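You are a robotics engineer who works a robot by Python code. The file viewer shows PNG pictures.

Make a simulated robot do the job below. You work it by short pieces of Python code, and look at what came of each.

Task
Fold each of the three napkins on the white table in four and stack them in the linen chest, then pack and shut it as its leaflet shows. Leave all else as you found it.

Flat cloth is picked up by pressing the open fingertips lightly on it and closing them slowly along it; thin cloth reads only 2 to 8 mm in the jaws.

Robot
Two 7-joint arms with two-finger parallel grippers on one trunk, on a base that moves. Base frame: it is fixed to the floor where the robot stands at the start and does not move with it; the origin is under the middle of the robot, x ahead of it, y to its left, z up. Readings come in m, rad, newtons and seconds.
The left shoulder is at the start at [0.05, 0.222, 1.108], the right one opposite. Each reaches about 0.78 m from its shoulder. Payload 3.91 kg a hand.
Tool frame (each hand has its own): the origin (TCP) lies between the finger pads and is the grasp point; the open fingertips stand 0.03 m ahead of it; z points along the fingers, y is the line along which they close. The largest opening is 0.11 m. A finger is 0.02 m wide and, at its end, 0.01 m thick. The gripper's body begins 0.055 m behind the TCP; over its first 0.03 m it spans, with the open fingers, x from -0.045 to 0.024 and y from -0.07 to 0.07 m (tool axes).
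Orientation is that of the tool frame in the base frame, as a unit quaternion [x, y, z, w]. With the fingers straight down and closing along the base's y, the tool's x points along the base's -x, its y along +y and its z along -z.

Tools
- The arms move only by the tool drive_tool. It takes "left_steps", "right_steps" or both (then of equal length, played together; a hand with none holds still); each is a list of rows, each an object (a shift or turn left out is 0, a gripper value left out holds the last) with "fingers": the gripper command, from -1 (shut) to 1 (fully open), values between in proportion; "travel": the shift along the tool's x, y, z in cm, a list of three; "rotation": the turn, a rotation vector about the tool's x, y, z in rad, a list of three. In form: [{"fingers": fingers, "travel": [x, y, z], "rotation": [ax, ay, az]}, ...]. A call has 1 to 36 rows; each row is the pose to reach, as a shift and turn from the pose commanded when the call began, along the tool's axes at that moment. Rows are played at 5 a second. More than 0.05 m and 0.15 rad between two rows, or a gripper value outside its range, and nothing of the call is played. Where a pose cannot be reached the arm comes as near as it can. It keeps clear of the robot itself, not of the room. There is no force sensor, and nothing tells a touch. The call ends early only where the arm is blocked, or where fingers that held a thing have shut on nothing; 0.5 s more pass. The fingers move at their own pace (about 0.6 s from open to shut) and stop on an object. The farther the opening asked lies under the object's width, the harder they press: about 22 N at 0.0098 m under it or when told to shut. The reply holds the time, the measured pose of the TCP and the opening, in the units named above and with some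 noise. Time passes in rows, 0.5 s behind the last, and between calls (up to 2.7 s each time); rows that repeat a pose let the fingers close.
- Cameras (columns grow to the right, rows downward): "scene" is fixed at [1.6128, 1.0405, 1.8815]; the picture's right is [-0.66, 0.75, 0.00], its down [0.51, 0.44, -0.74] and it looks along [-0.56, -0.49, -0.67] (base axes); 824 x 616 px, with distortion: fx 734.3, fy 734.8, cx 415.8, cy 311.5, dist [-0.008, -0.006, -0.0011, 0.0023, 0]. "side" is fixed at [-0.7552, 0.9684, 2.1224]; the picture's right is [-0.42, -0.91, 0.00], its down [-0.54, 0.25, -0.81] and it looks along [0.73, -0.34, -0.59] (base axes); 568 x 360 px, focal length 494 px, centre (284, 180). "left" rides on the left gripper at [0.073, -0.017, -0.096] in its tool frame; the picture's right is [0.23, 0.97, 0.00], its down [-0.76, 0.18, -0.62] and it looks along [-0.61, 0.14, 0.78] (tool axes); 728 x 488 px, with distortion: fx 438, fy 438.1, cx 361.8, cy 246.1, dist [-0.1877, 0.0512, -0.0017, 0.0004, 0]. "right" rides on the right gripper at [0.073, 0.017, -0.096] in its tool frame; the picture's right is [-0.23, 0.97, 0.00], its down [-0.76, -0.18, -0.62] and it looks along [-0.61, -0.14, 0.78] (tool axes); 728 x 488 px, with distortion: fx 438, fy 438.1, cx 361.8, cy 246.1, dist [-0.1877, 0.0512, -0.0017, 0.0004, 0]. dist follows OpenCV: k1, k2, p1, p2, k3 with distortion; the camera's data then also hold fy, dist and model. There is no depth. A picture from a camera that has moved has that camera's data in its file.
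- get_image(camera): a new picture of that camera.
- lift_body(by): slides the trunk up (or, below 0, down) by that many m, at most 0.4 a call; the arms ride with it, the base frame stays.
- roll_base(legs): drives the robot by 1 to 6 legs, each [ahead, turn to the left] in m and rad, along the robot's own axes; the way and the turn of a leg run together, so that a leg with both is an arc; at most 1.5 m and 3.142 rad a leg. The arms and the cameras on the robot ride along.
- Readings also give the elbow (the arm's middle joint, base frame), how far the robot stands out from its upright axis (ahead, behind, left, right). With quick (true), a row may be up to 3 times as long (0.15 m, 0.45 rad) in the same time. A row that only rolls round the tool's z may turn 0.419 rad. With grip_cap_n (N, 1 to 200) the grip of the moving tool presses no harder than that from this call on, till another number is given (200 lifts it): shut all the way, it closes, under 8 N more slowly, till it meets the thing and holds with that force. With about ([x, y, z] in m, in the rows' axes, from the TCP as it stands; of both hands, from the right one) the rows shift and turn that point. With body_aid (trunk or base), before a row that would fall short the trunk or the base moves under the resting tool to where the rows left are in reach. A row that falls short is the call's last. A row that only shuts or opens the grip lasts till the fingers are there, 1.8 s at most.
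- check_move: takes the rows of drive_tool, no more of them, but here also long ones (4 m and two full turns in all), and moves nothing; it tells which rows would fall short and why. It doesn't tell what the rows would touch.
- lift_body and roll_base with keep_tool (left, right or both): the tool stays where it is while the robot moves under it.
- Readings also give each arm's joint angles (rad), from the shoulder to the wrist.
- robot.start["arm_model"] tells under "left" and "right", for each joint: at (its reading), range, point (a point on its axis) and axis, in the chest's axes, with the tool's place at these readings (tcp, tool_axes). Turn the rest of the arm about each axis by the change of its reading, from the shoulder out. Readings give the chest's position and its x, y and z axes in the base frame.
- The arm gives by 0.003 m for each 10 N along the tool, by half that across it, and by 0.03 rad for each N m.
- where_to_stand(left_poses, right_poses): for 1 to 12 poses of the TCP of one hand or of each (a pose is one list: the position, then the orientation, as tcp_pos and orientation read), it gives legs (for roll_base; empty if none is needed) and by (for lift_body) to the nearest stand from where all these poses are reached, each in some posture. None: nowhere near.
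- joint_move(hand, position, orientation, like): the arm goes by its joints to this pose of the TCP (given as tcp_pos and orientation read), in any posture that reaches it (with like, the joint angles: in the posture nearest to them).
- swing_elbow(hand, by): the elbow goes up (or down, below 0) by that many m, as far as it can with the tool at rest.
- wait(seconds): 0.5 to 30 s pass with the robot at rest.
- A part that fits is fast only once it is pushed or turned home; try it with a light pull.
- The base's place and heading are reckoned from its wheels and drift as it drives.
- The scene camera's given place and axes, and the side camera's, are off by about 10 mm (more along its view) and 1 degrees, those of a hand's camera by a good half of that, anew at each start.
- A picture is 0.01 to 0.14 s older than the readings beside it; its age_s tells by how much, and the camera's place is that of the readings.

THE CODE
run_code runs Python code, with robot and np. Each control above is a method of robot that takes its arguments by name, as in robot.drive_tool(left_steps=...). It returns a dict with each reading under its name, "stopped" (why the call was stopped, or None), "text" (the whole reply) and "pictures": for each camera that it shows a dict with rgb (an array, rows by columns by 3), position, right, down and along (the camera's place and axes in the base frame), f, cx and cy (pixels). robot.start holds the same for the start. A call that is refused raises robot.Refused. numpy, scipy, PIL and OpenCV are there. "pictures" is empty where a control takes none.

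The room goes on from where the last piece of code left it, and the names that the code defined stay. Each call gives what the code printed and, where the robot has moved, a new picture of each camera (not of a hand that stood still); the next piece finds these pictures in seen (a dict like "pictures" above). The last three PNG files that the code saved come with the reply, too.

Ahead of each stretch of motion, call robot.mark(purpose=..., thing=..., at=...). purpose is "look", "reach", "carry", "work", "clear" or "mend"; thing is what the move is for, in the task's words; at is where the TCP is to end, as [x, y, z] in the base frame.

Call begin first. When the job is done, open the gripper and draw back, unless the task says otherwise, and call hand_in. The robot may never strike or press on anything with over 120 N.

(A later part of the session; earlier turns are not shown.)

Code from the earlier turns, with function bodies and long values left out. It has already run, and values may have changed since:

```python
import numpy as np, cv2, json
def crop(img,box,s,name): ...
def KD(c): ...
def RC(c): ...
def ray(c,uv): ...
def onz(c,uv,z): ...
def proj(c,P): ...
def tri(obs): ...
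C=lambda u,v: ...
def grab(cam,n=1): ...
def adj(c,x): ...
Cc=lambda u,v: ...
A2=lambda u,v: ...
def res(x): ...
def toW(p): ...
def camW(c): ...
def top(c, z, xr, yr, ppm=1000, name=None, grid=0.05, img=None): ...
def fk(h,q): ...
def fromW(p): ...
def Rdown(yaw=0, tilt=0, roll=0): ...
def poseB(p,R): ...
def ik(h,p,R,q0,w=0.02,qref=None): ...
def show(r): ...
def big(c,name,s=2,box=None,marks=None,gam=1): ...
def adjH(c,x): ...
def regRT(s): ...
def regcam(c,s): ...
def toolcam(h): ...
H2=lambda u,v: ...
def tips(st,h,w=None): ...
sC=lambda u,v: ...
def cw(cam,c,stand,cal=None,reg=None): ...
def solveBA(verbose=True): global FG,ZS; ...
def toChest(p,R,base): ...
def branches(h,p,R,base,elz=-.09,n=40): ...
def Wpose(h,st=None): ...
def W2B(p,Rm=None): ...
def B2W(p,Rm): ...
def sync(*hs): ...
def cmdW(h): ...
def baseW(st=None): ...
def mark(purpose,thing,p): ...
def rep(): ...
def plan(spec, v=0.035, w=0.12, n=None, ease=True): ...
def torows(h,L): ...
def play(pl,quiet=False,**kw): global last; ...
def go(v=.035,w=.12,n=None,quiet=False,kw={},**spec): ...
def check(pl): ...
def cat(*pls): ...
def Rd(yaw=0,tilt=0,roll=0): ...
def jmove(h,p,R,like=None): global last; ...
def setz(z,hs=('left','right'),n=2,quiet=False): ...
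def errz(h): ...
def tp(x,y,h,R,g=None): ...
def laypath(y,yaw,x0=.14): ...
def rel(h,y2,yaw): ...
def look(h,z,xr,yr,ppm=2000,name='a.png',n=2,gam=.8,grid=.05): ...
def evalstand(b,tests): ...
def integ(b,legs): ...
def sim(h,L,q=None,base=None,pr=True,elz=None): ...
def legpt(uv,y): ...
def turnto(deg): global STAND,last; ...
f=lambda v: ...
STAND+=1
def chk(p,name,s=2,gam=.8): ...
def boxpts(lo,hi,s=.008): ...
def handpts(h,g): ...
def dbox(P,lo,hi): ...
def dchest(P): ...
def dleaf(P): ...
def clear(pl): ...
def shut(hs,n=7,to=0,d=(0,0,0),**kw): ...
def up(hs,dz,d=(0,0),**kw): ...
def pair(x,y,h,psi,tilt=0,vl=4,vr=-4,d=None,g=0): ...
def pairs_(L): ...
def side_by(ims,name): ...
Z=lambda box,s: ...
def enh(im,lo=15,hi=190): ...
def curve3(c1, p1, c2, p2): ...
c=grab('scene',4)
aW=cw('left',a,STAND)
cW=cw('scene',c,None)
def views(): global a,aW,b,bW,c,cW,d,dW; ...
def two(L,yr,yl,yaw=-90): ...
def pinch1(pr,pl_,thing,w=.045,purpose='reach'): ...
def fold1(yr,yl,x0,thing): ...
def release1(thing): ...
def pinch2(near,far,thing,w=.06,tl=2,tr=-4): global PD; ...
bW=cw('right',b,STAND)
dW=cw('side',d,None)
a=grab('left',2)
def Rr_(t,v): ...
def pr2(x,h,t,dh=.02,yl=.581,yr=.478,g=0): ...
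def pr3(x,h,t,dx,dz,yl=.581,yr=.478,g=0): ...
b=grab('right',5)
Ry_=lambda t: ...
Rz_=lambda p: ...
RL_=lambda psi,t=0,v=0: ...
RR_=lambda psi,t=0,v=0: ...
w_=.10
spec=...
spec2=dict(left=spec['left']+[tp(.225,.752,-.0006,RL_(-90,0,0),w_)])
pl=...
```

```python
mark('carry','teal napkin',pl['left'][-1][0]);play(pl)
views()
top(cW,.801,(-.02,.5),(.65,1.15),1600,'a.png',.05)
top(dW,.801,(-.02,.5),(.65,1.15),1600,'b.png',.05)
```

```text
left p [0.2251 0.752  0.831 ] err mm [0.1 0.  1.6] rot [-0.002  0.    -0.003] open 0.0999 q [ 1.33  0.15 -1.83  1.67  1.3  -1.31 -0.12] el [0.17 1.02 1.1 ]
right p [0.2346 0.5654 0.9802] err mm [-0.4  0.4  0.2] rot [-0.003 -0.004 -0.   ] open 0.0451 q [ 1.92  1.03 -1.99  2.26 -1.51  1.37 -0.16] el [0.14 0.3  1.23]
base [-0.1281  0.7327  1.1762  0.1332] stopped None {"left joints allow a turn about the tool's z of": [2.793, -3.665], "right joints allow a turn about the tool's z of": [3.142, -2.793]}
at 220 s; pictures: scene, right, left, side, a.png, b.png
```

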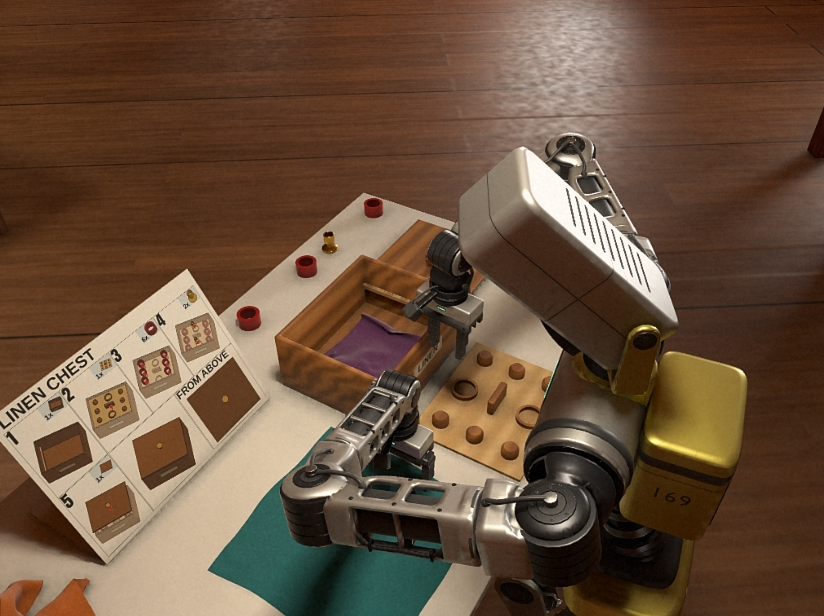

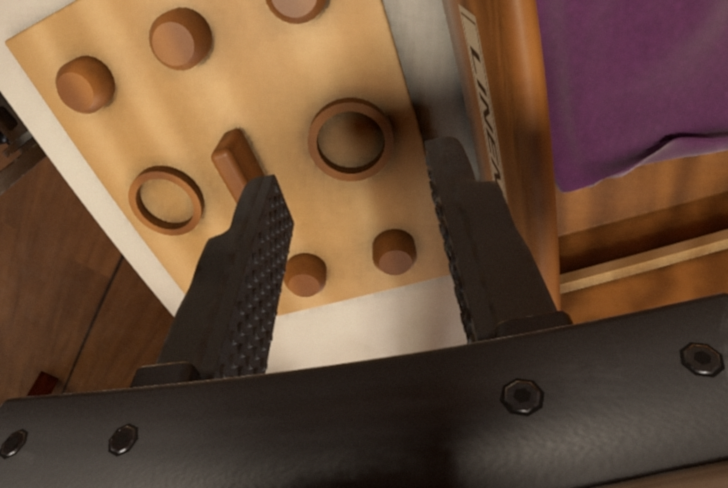

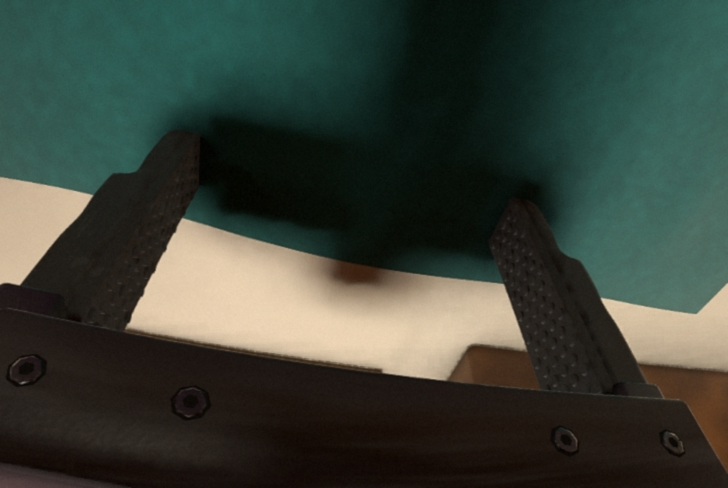

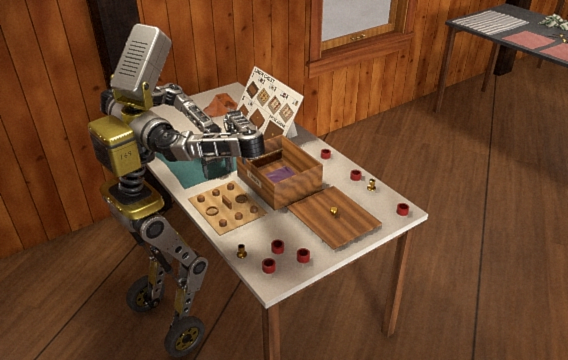

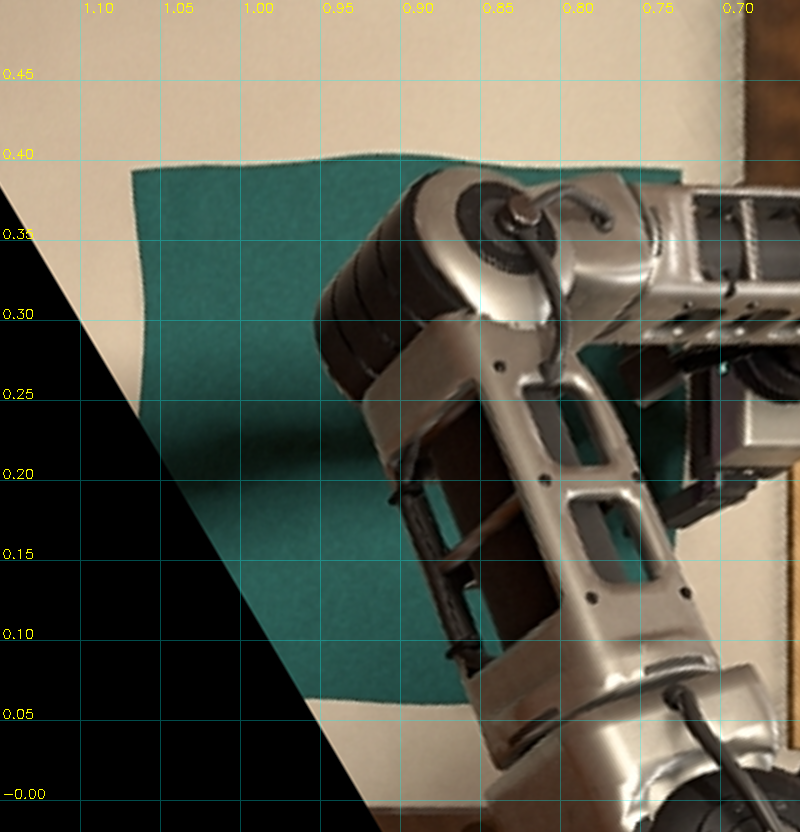

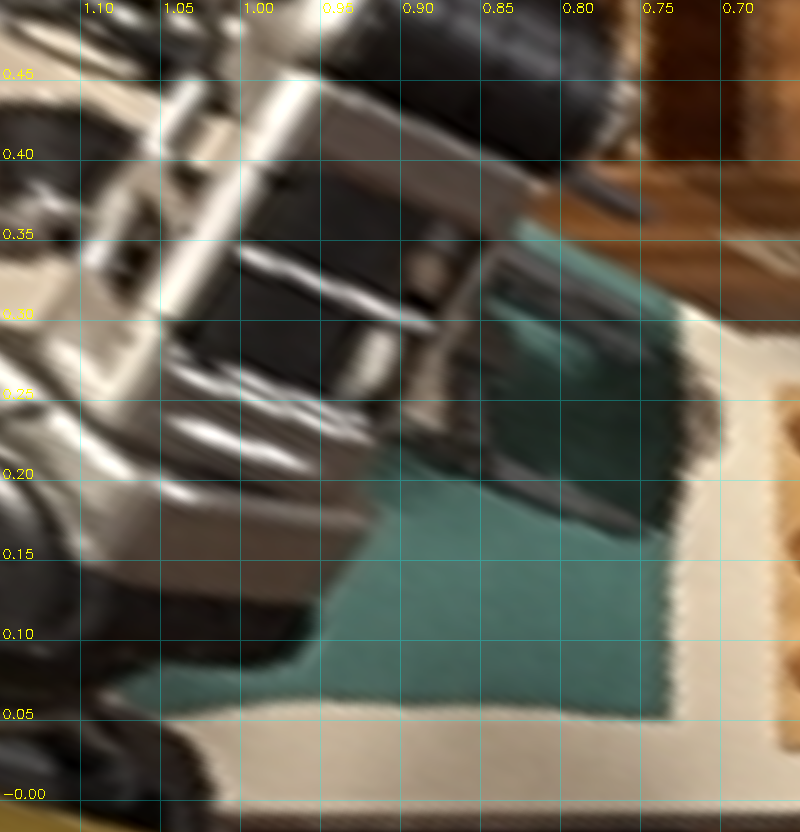

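```python
w=.045;xr,xl=.222,.224
pl=plan(dict(left=[tp(.225,.762,.022,Rd(-90),.095),tp(.225,.90,.06,Rd(-90),.06),tp(xl,1.028,.035,Rd(-90),w),tp(xl,1.032,-.0008,Rd(-90),w)],
 right=[tp(.234,.57,.15,Rd(-95),w),tp(.22,.68,.115,Rd(-92),w),tp(xr,.75,.04,Rd(-90),w),tp(xr,.754,-.0008,Rd(-90),w)]),v=[.015,.04,.035,.012]);check(pl);clear(pl)
mark('reach','teal napkin',pl['right'][-1][0]);play(pl)
mark('work','teal napkin',pl['right'][-1][0]);shut(['left','right'],7,d=(0,-.009,.0006))
views();big(a,'a.png',1,gam=.7);big(b,'b.png',1,gam=.7)
```

```text
14 every row is in reach
{'hh': (0.0382, 0), 'ch': (0.0164, 8), 'leaf': (0.2337, 0), 'zmin': (0.7992, 13)}
left p [0.2234 1.0324 0.831 ] err mm [-0.6  0.4  1.8] rot [-0.002 -0.002 -0.003] open 0.0451 q [ 1.4   0.98 -1.9   1.9   1.32 -1.16 -0.72] el [0.04 1.22 1.14]
right p [0.2221 0.7548 0.8313] err mm [0.1 0.8 2.1] rot [-0.004  0.     0.001] open 0.0422 q [ 1.52  0.26 -2.05  1.82 -1.75  1.12  0.18] el [0.25 0.5  1.15]
base [-0.1284  0.7324  1.1763  0.1332] stopped None {"left joints allow a turn about the tool's z of": [2.269, -3.665], "right joints allow a turn about the tool's z of": [3.491, -3.142]}
left p [0.2242 1.0233 0.831 ] err mm [0.2 0.3 1.2] rot [ 0.004 -0.004 -0.001] open 0.0019 q [ 1.4   0.96 -1.9   1.91  1.3  -1.17 -0.69] el [0.04 1.21 1.14]
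right p [0.2218 0.746  0.8314] err mm [-0.2  1.   1.6] rot [-0.    -0.004  0.007] open 0.0022 q [ 1.54  0.28 -2.07  1.85 -1.76  1.1   0.18] el [0.25 0.49 1.16]
base [-0.1283  0.7326  1.1754  0.1332] stopped None {"left joints allow a turn about the tool's z of": [2.269, -3.665], "right joints allow a turn about the tool's z of": [3.491, -3.142]}
at 225 s; pictures: scene, right, left, side, a.png, b.png
```

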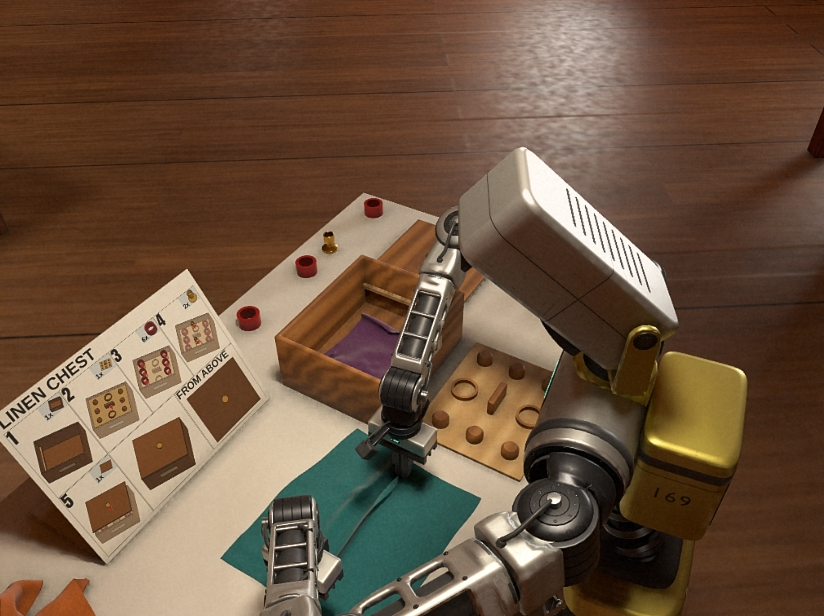

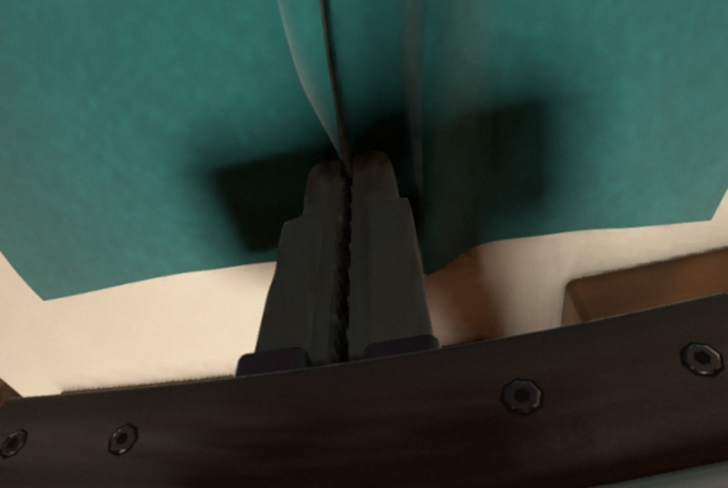

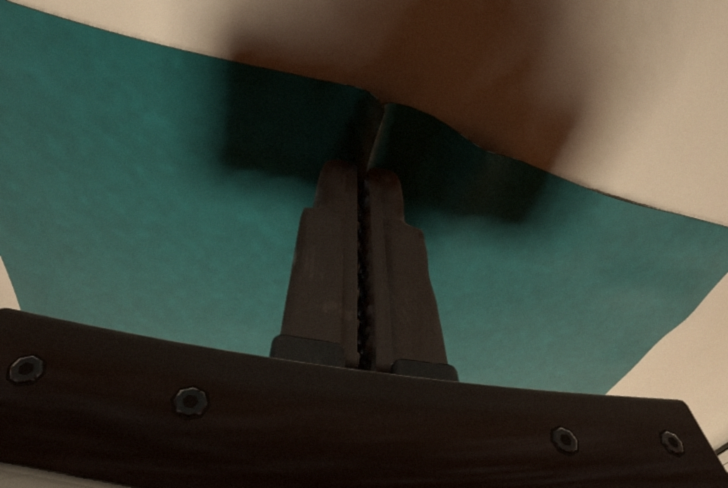

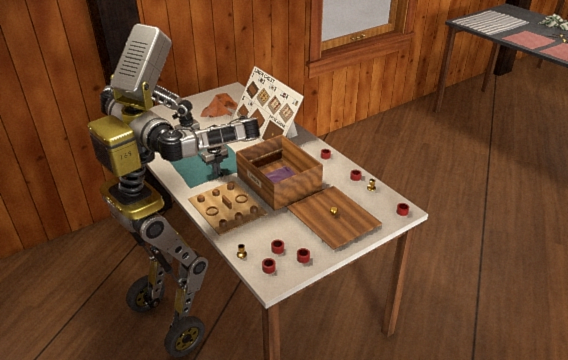

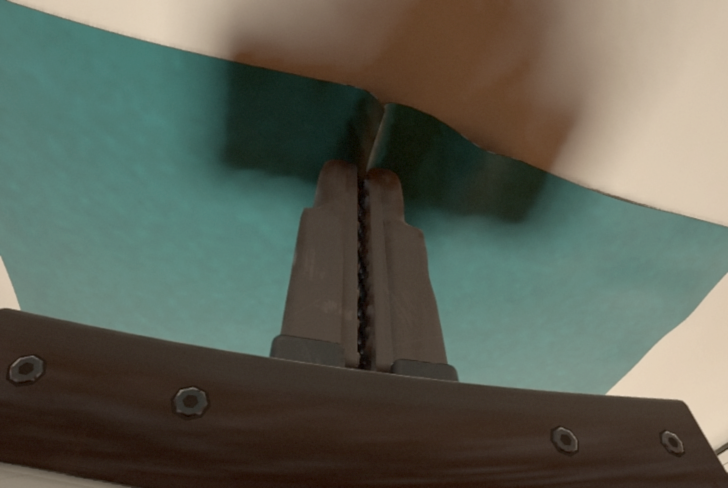

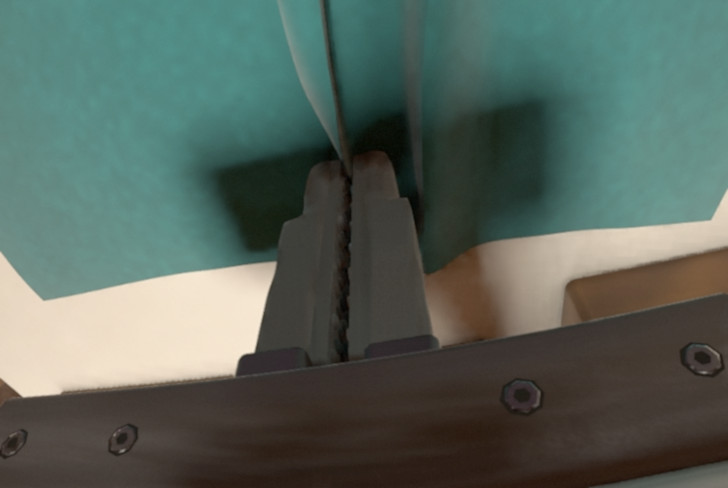

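```python
print(onz(bW,np.array([[45,300],[711,219]]),.801))
print(onz(cW,np.array([[221,557],[359,430],[480,497]]),.801))
print(onz(aW,np.array([[5,262],[20,305],[727,275],[610,392]]),.801))
top(cW,.801,(-.02,.5),(.65,1.15),1600,'a.png',.05);big(c,'b.png',4,(200,400,500,616),gam=.7)
```

```text
[[0.0794 0.7224 0.801 ]
 [0.3498 0.7022 0.801 ]]
[[0.3894 1.0393 0.801 ]
 [0.3421 0.7047 0.801 ]
 [0.0774 0.7218 0.801 ]]
[[0.0888 0.9608 0.801 ]
 [0.0879 0.9346 0.801 ]
 [0.3885 1.02   0.801 ]
 [0.3848 0.9317 0.801 ]]
at 225 s; pictures: a.png, b.png
```

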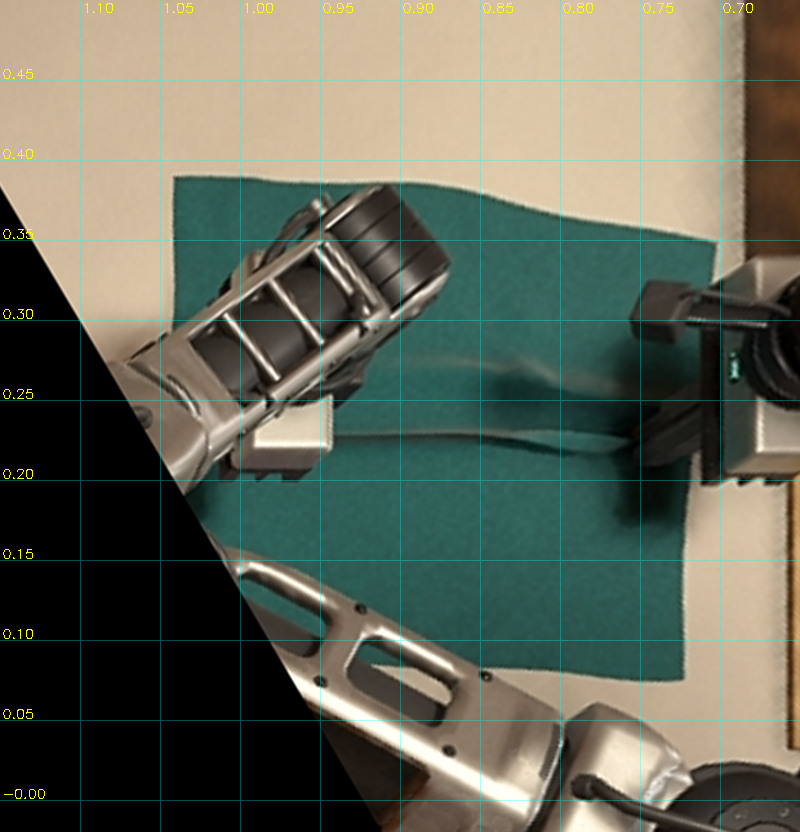

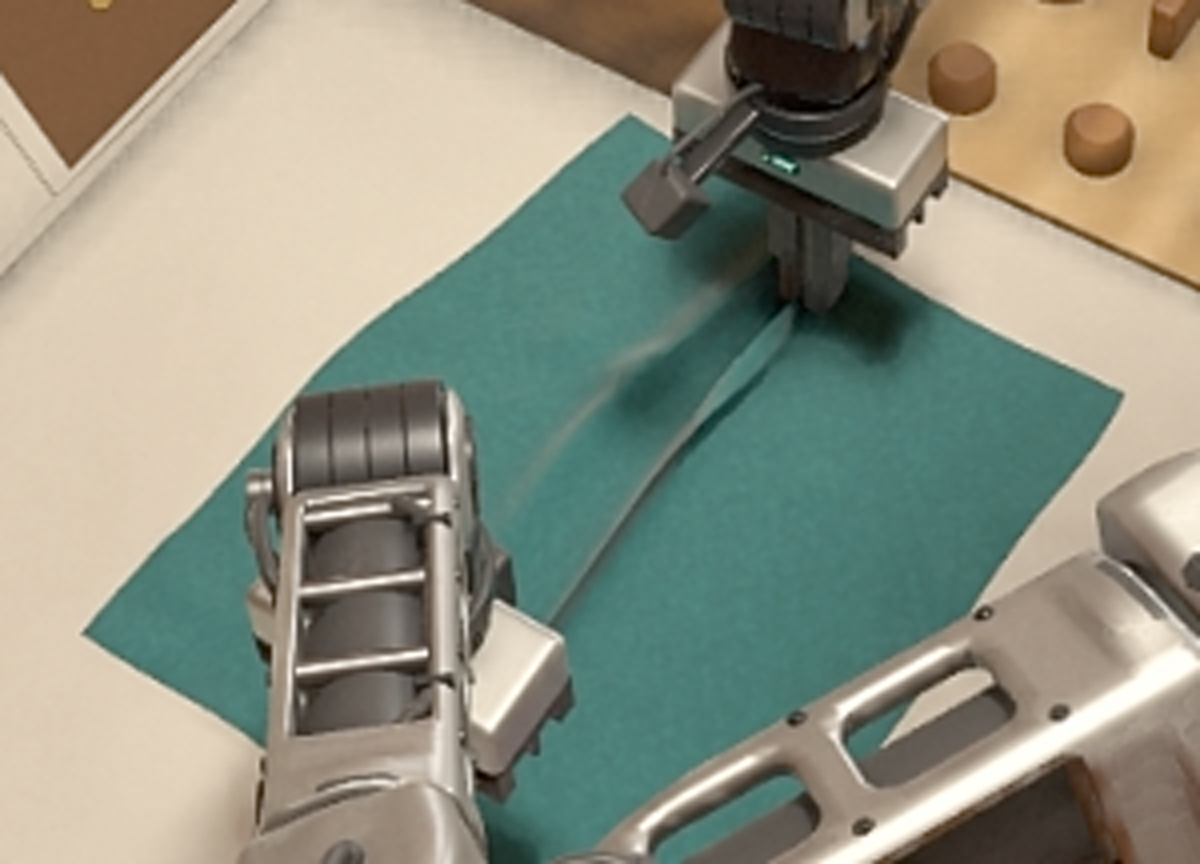

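```python
A=look('left',.801,(.03,.43),(.85,1.10),3000,'a.png',n=5,gam=.5,grid=.025)
a=grab('left',5);big(a,'b.png',4,(230,40,560,240),gam=.45)
B=look('right',.801,(.03,.43),(.66,.86),3000,'c.png',n=5,gam=.5,grid=.025)
```

```text
at 225 s; pictures: a.png, b.png, c.png
```

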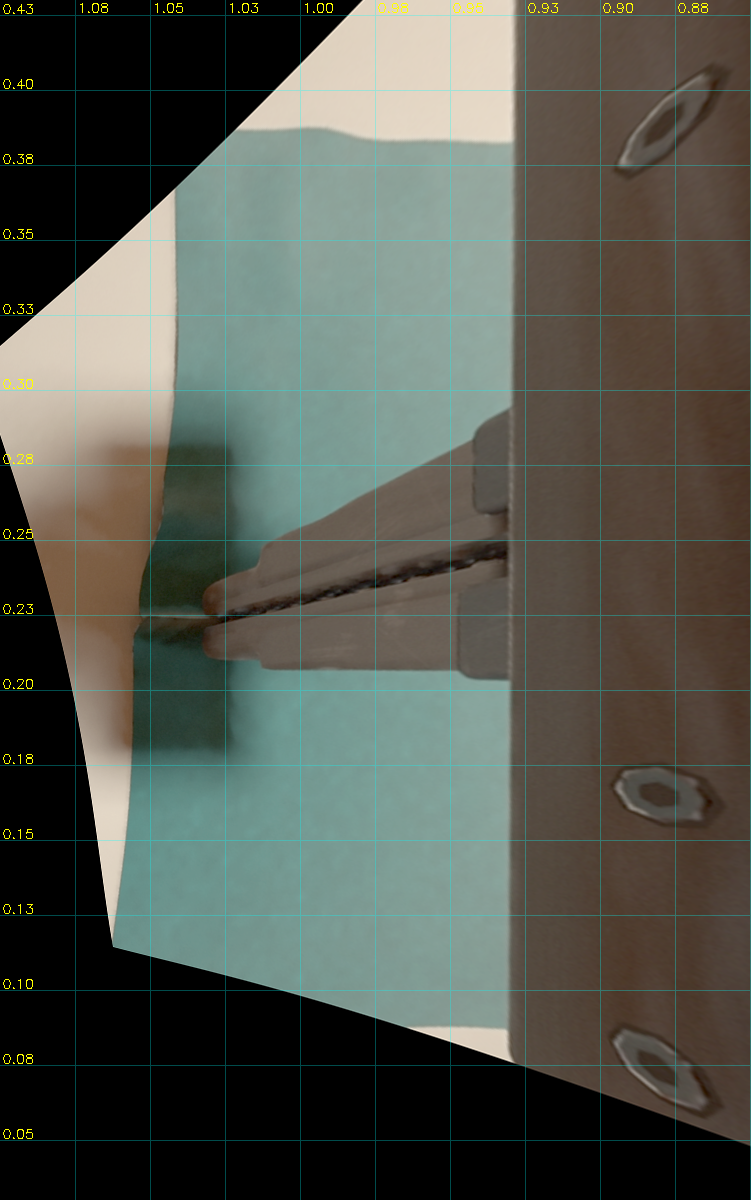

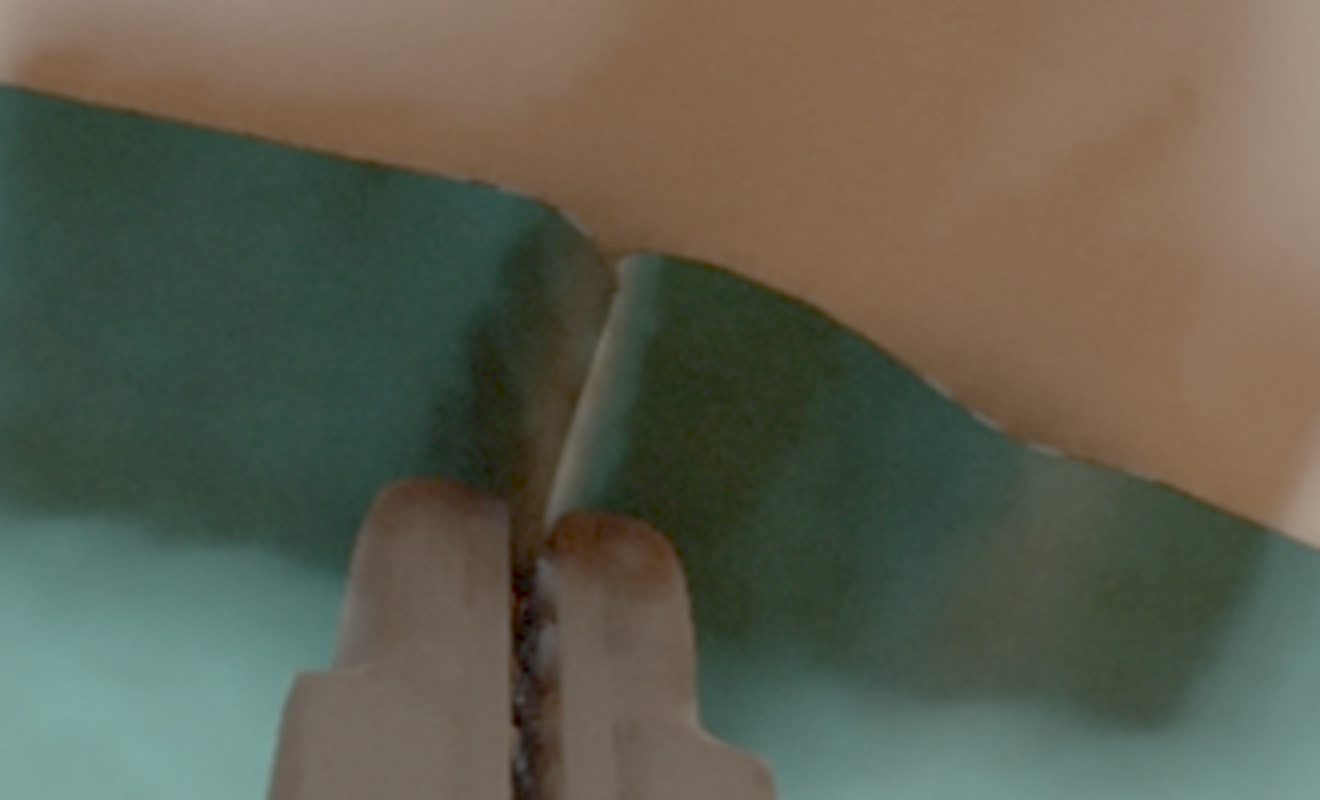

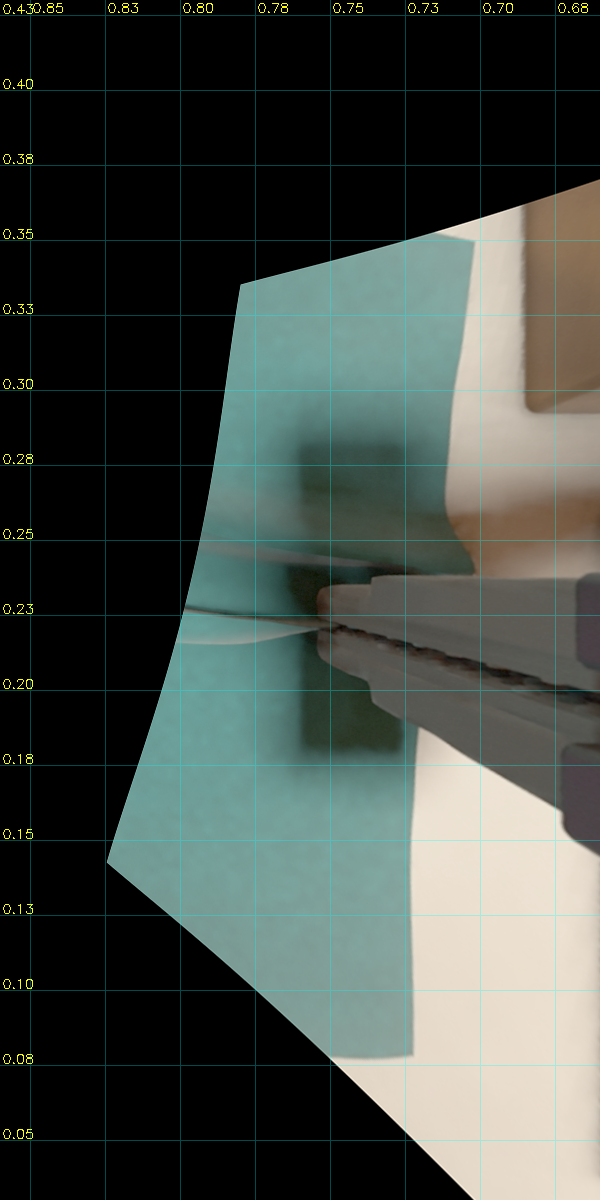

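```python
yr,yl,x0=.750,1.024,.125
pr=cmdW('right')[0];pL=cmdW('left')[0]
pl=plan(dict(right=[tp(pr[0]-.008,pr[1]+.002,.04,Rd(-90),0),tp(x0,yr,.17,Rd(-90))],left=[tp(pL[0]-.012,pL[1],.04,Rd(-90),0),tp(x0,yl,.17,Rd(-90))]),v=[.02,.028]);check(pl);clear(pl)
mark('work','teal napkin',pl['right'][-1][0]);play(pl)
views();big(a,'a.png',1.5,gam=.6);big(b,'b.png',1.5,gam=.6);big(c,'c.png',4,(250,400,550,616),gam=.7)
```

```text
9 every row is in reach
{'hh': (0.1244, 7), 'ch': (0.0175, 0), 'leaf': (0.2674, 0), 'zmin': (0.8086, 0)}
left p [0.1251 1.0249 1.0004] err mm [0.1 0.9 0.4] rot [ 0.     0.002 -0.001] open 0.0019 q [ 1.77  1.31 -1.72  2.43  1.64 -1.56 -0.6 ] el [-0.05  1.25  1.19]
right p [0.1248 0.7504 0.9999] err mm [-0.2  0.4 -0.1] rot [-0.004 -0.004  0.005] open 0.0022 q [ 1.87  0.28 -1.75  2.25 -1.4   1.32  0.48] el [0.24 0.49 1.26]
base [-0.1278  0.7327  1.1759  0.1332] stopped None {"left joints allow a turn about the tool's z of": [2.269, -3.491], "right joints allow a turn about the tool's z of": [3.84, -3.491]}
at 229 s; pictures: scene, right, left, side, a.png, b.png, c.png
```

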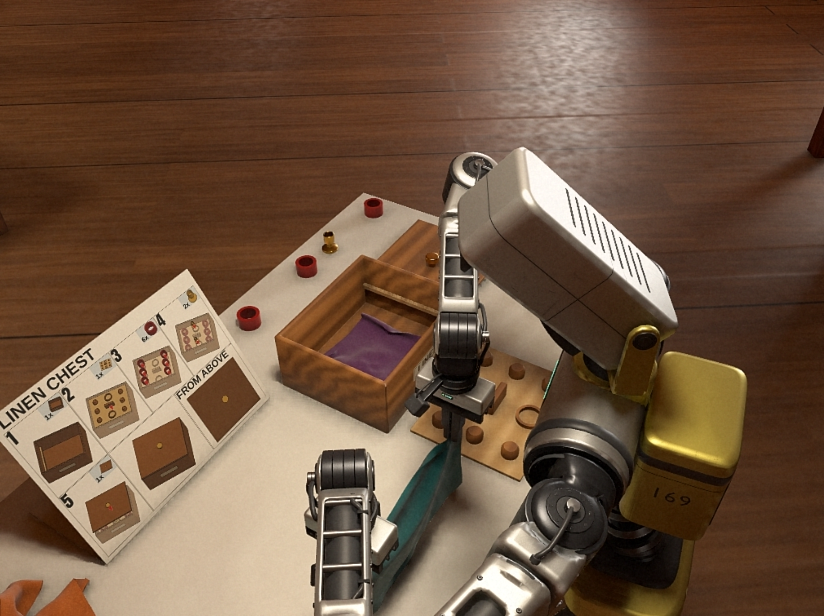

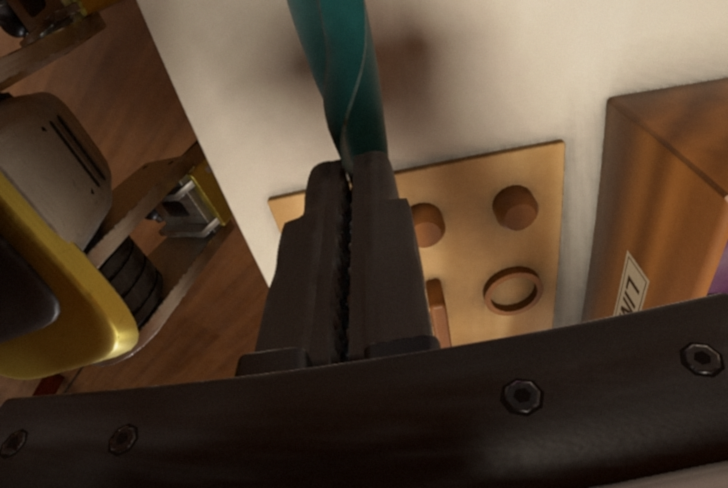

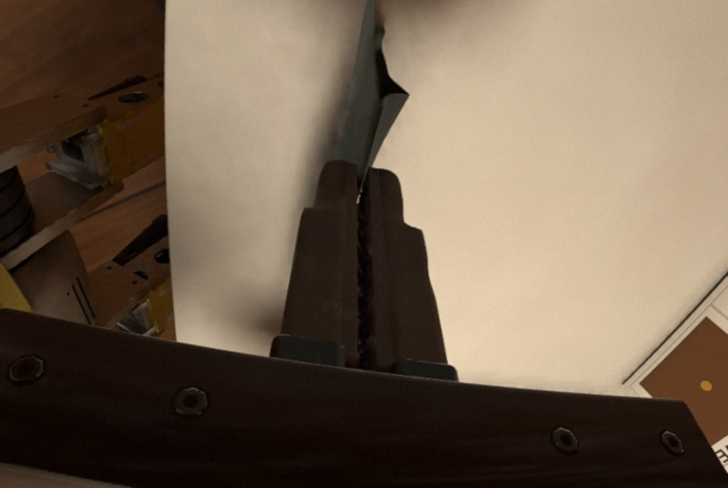

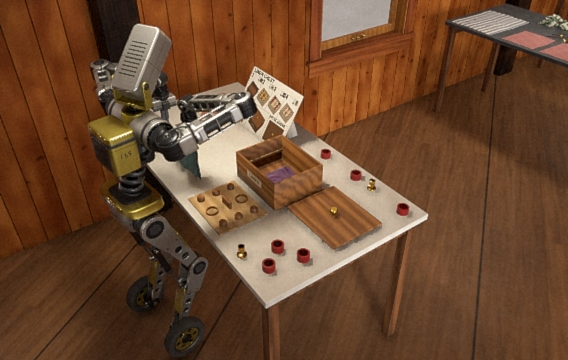

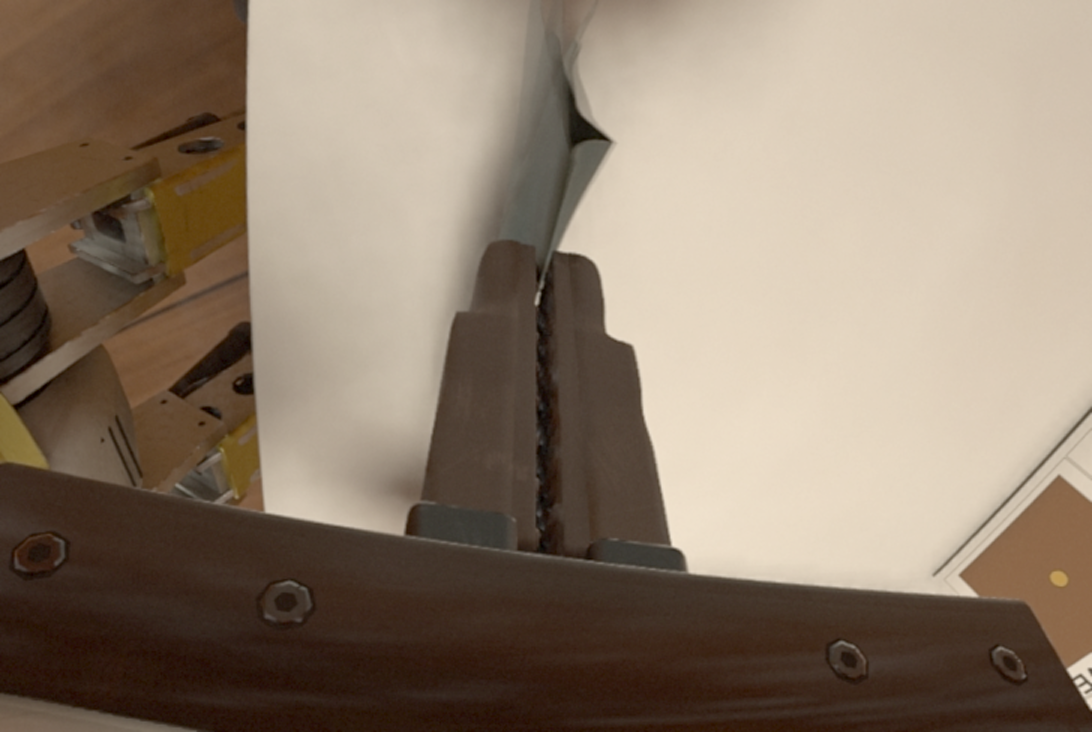

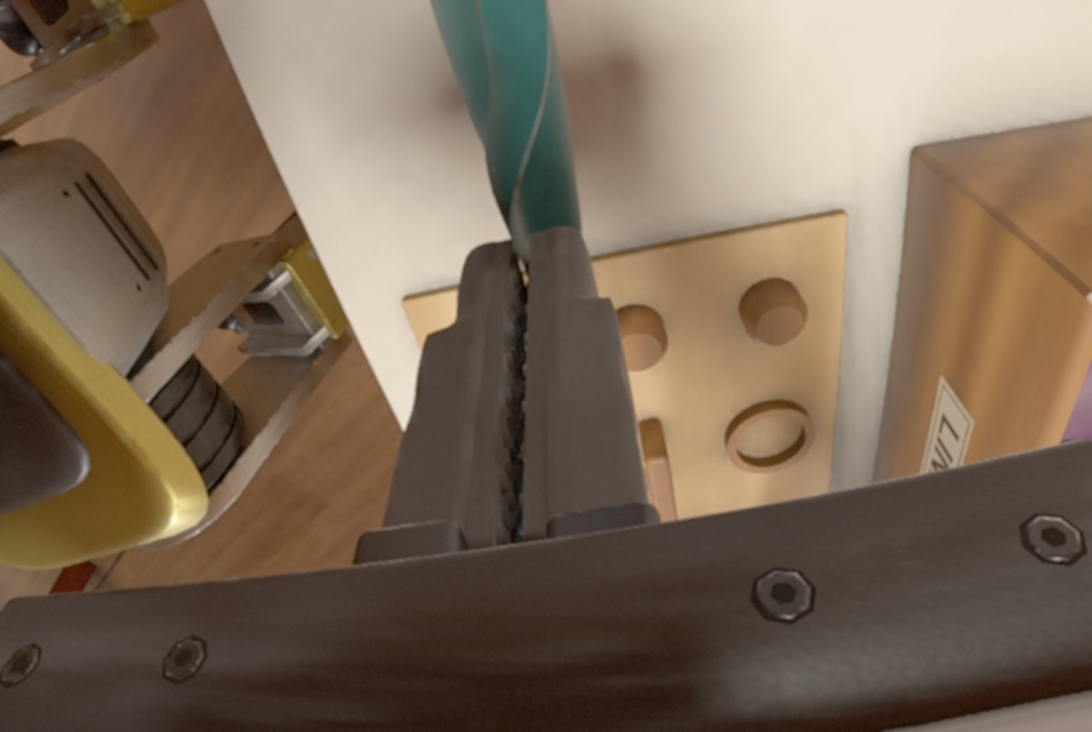

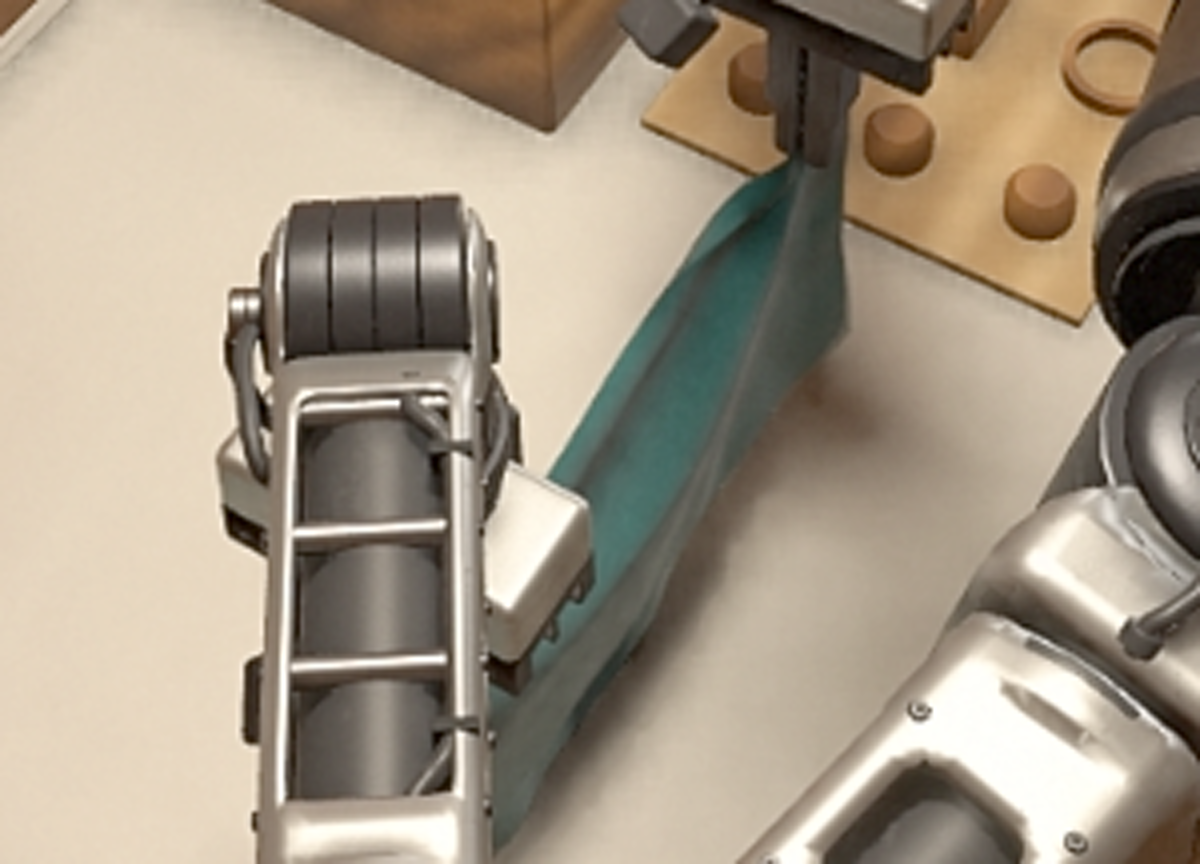

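```python
L=lambda y:[tp(x0+.045,y,.132,Rd(-90,-5)),tp(x0+.105,y,.08,Rd(-90,-13)),tp(x0+.155,y,.036,Rd(-90,-20)),tp(x0+.185,y,.015,Rd(-90,-24))]
pl=plan(dict(right=L(yr),left=L(yl)),v=.02);check(pl);clear(pl);mark('work','teal napkin',pl['right'][-1][0]);play(pl)
A=look('left',.803,(.08,.38),(.85,1.10),3000,'a.png',n=4,gam=.5,grid=.025)
B=look('right',.803,(.08,.38),(.66,.86),3000,'b.png',n=4,gam=.5,grid=.025)
c=grab('scene',4);big(c,'c.png',4,(250,400,550,616),gam=.7)
```

```text
14 every row is in reach
{'hh': (0.1244, 6), 'ch': (0.0207, 13), 'leaf': (0.1507, 13), 'zmin': (0.8109, 13)}
left p [0.3221 1.0237 0.8425] err mm [-0.1 -0.3  0.1] rot [-0.002 -0.006  0.001] open 0.0019 q [ 1.39  0.47 -1.82  0.99  1.77 -1.59 -1.2 ] el [0.14 1.11 1.12]
right p [0.3219 0.7501 0.8422] err mm [-0.3  0.1 -0.2] rot [-0.002 -0.003  0.002] open 0.0022 q [ 1.39  0.17 -1.84  1.05 -1.23  1.45 -0.62] el [0.24 0.53 1.12]
base [-0.1279  0.7326  1.1738  0.1332] stopped None {"left joints allow a turn about the tool's z of": [1.745, -4.189], "right joints allow a turn about the tool's z of": [3.84, -2.269]}
at 233 s; pictures: scene, right, left, side, a.png, b.png, c.png
```

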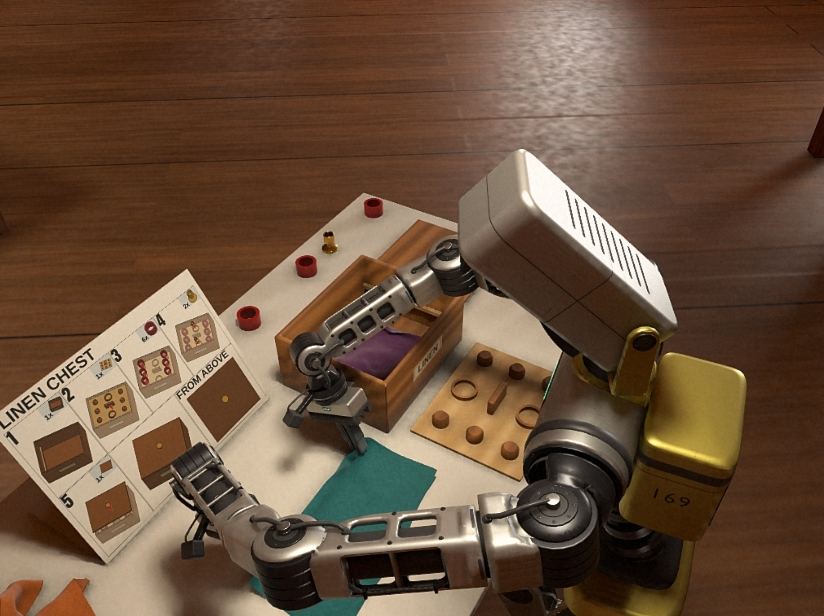

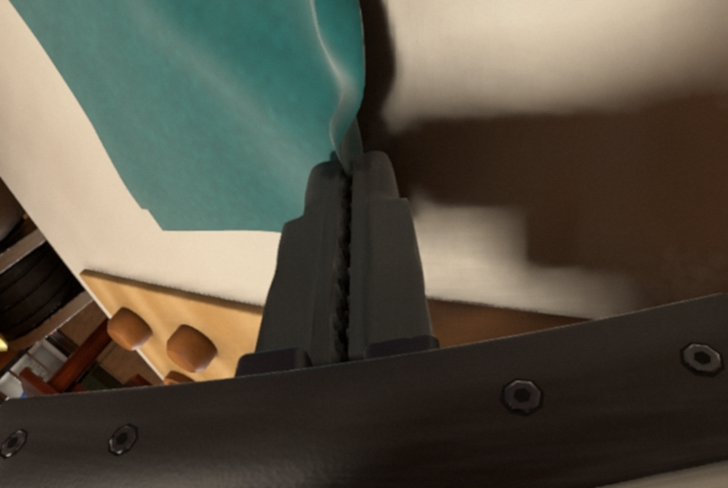

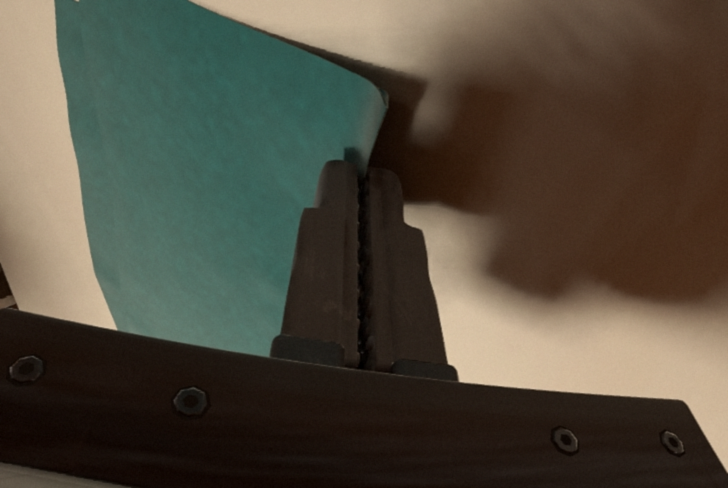

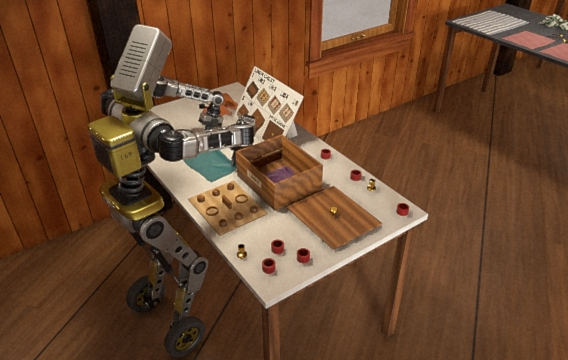

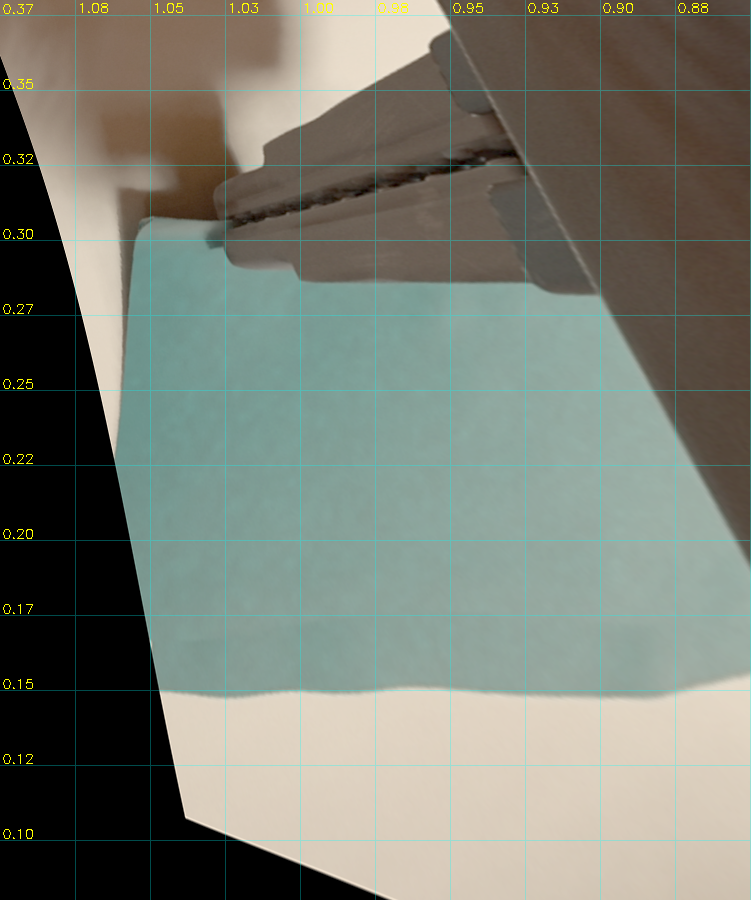

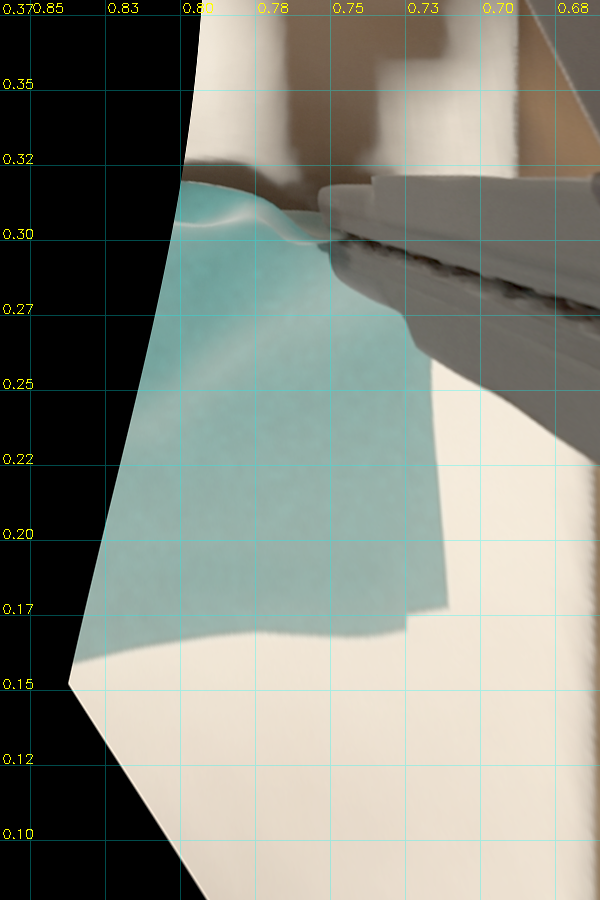

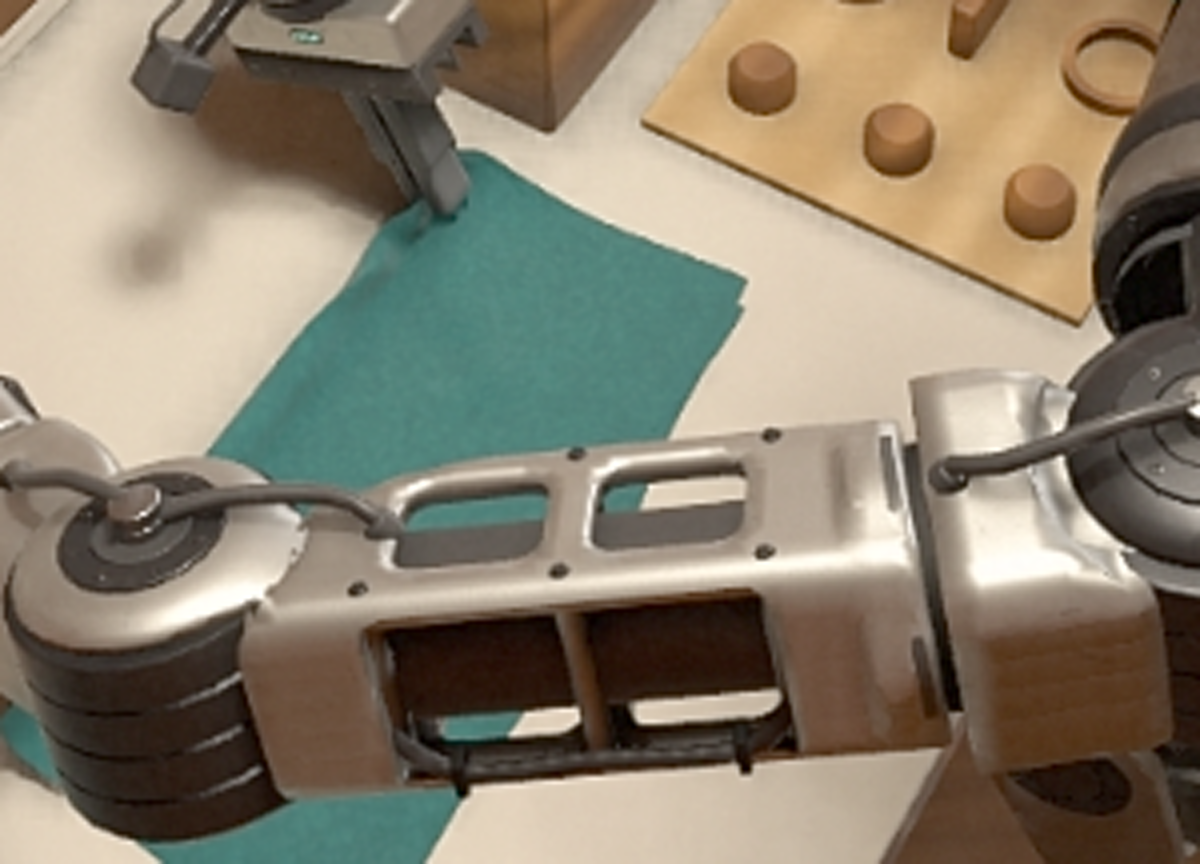

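```python
a=grab('left',12);aW=cw('left',a,STAND)
import cv2
g=a['rgb'].astype(np.float32)[...,1];hp_=cv2.GaussianBlur(g,(0,0),1.0)-cv2.GaussianBlur(g,(0,0),8)
im=np.clip(128+hp_*35,0,255).astype(np.uint8);im=np.dstack([im]*3)
top(aW,.803,(.1,.35),(.85,1.10),3500,'a.png',.05,img=im)
b=grab('right',12);bW=cw('right',b,STAND)
g=b['rgb'].astype(np.float32)[...,1];hp_=cv2.GaussianBlur(g,(0,0),1.0)-cv2.GaussianBlur(g,(0,0),8)
im=np.clip(128+hp_*35,0,255).astype(np.uint8);im=np.dstack([im]*3)
top(bW,.803,(.1,.35),(.68,.88),3500,'b.png',.05,img=im)
```

```text
at 233 s; pictures: a.png, b.png
```

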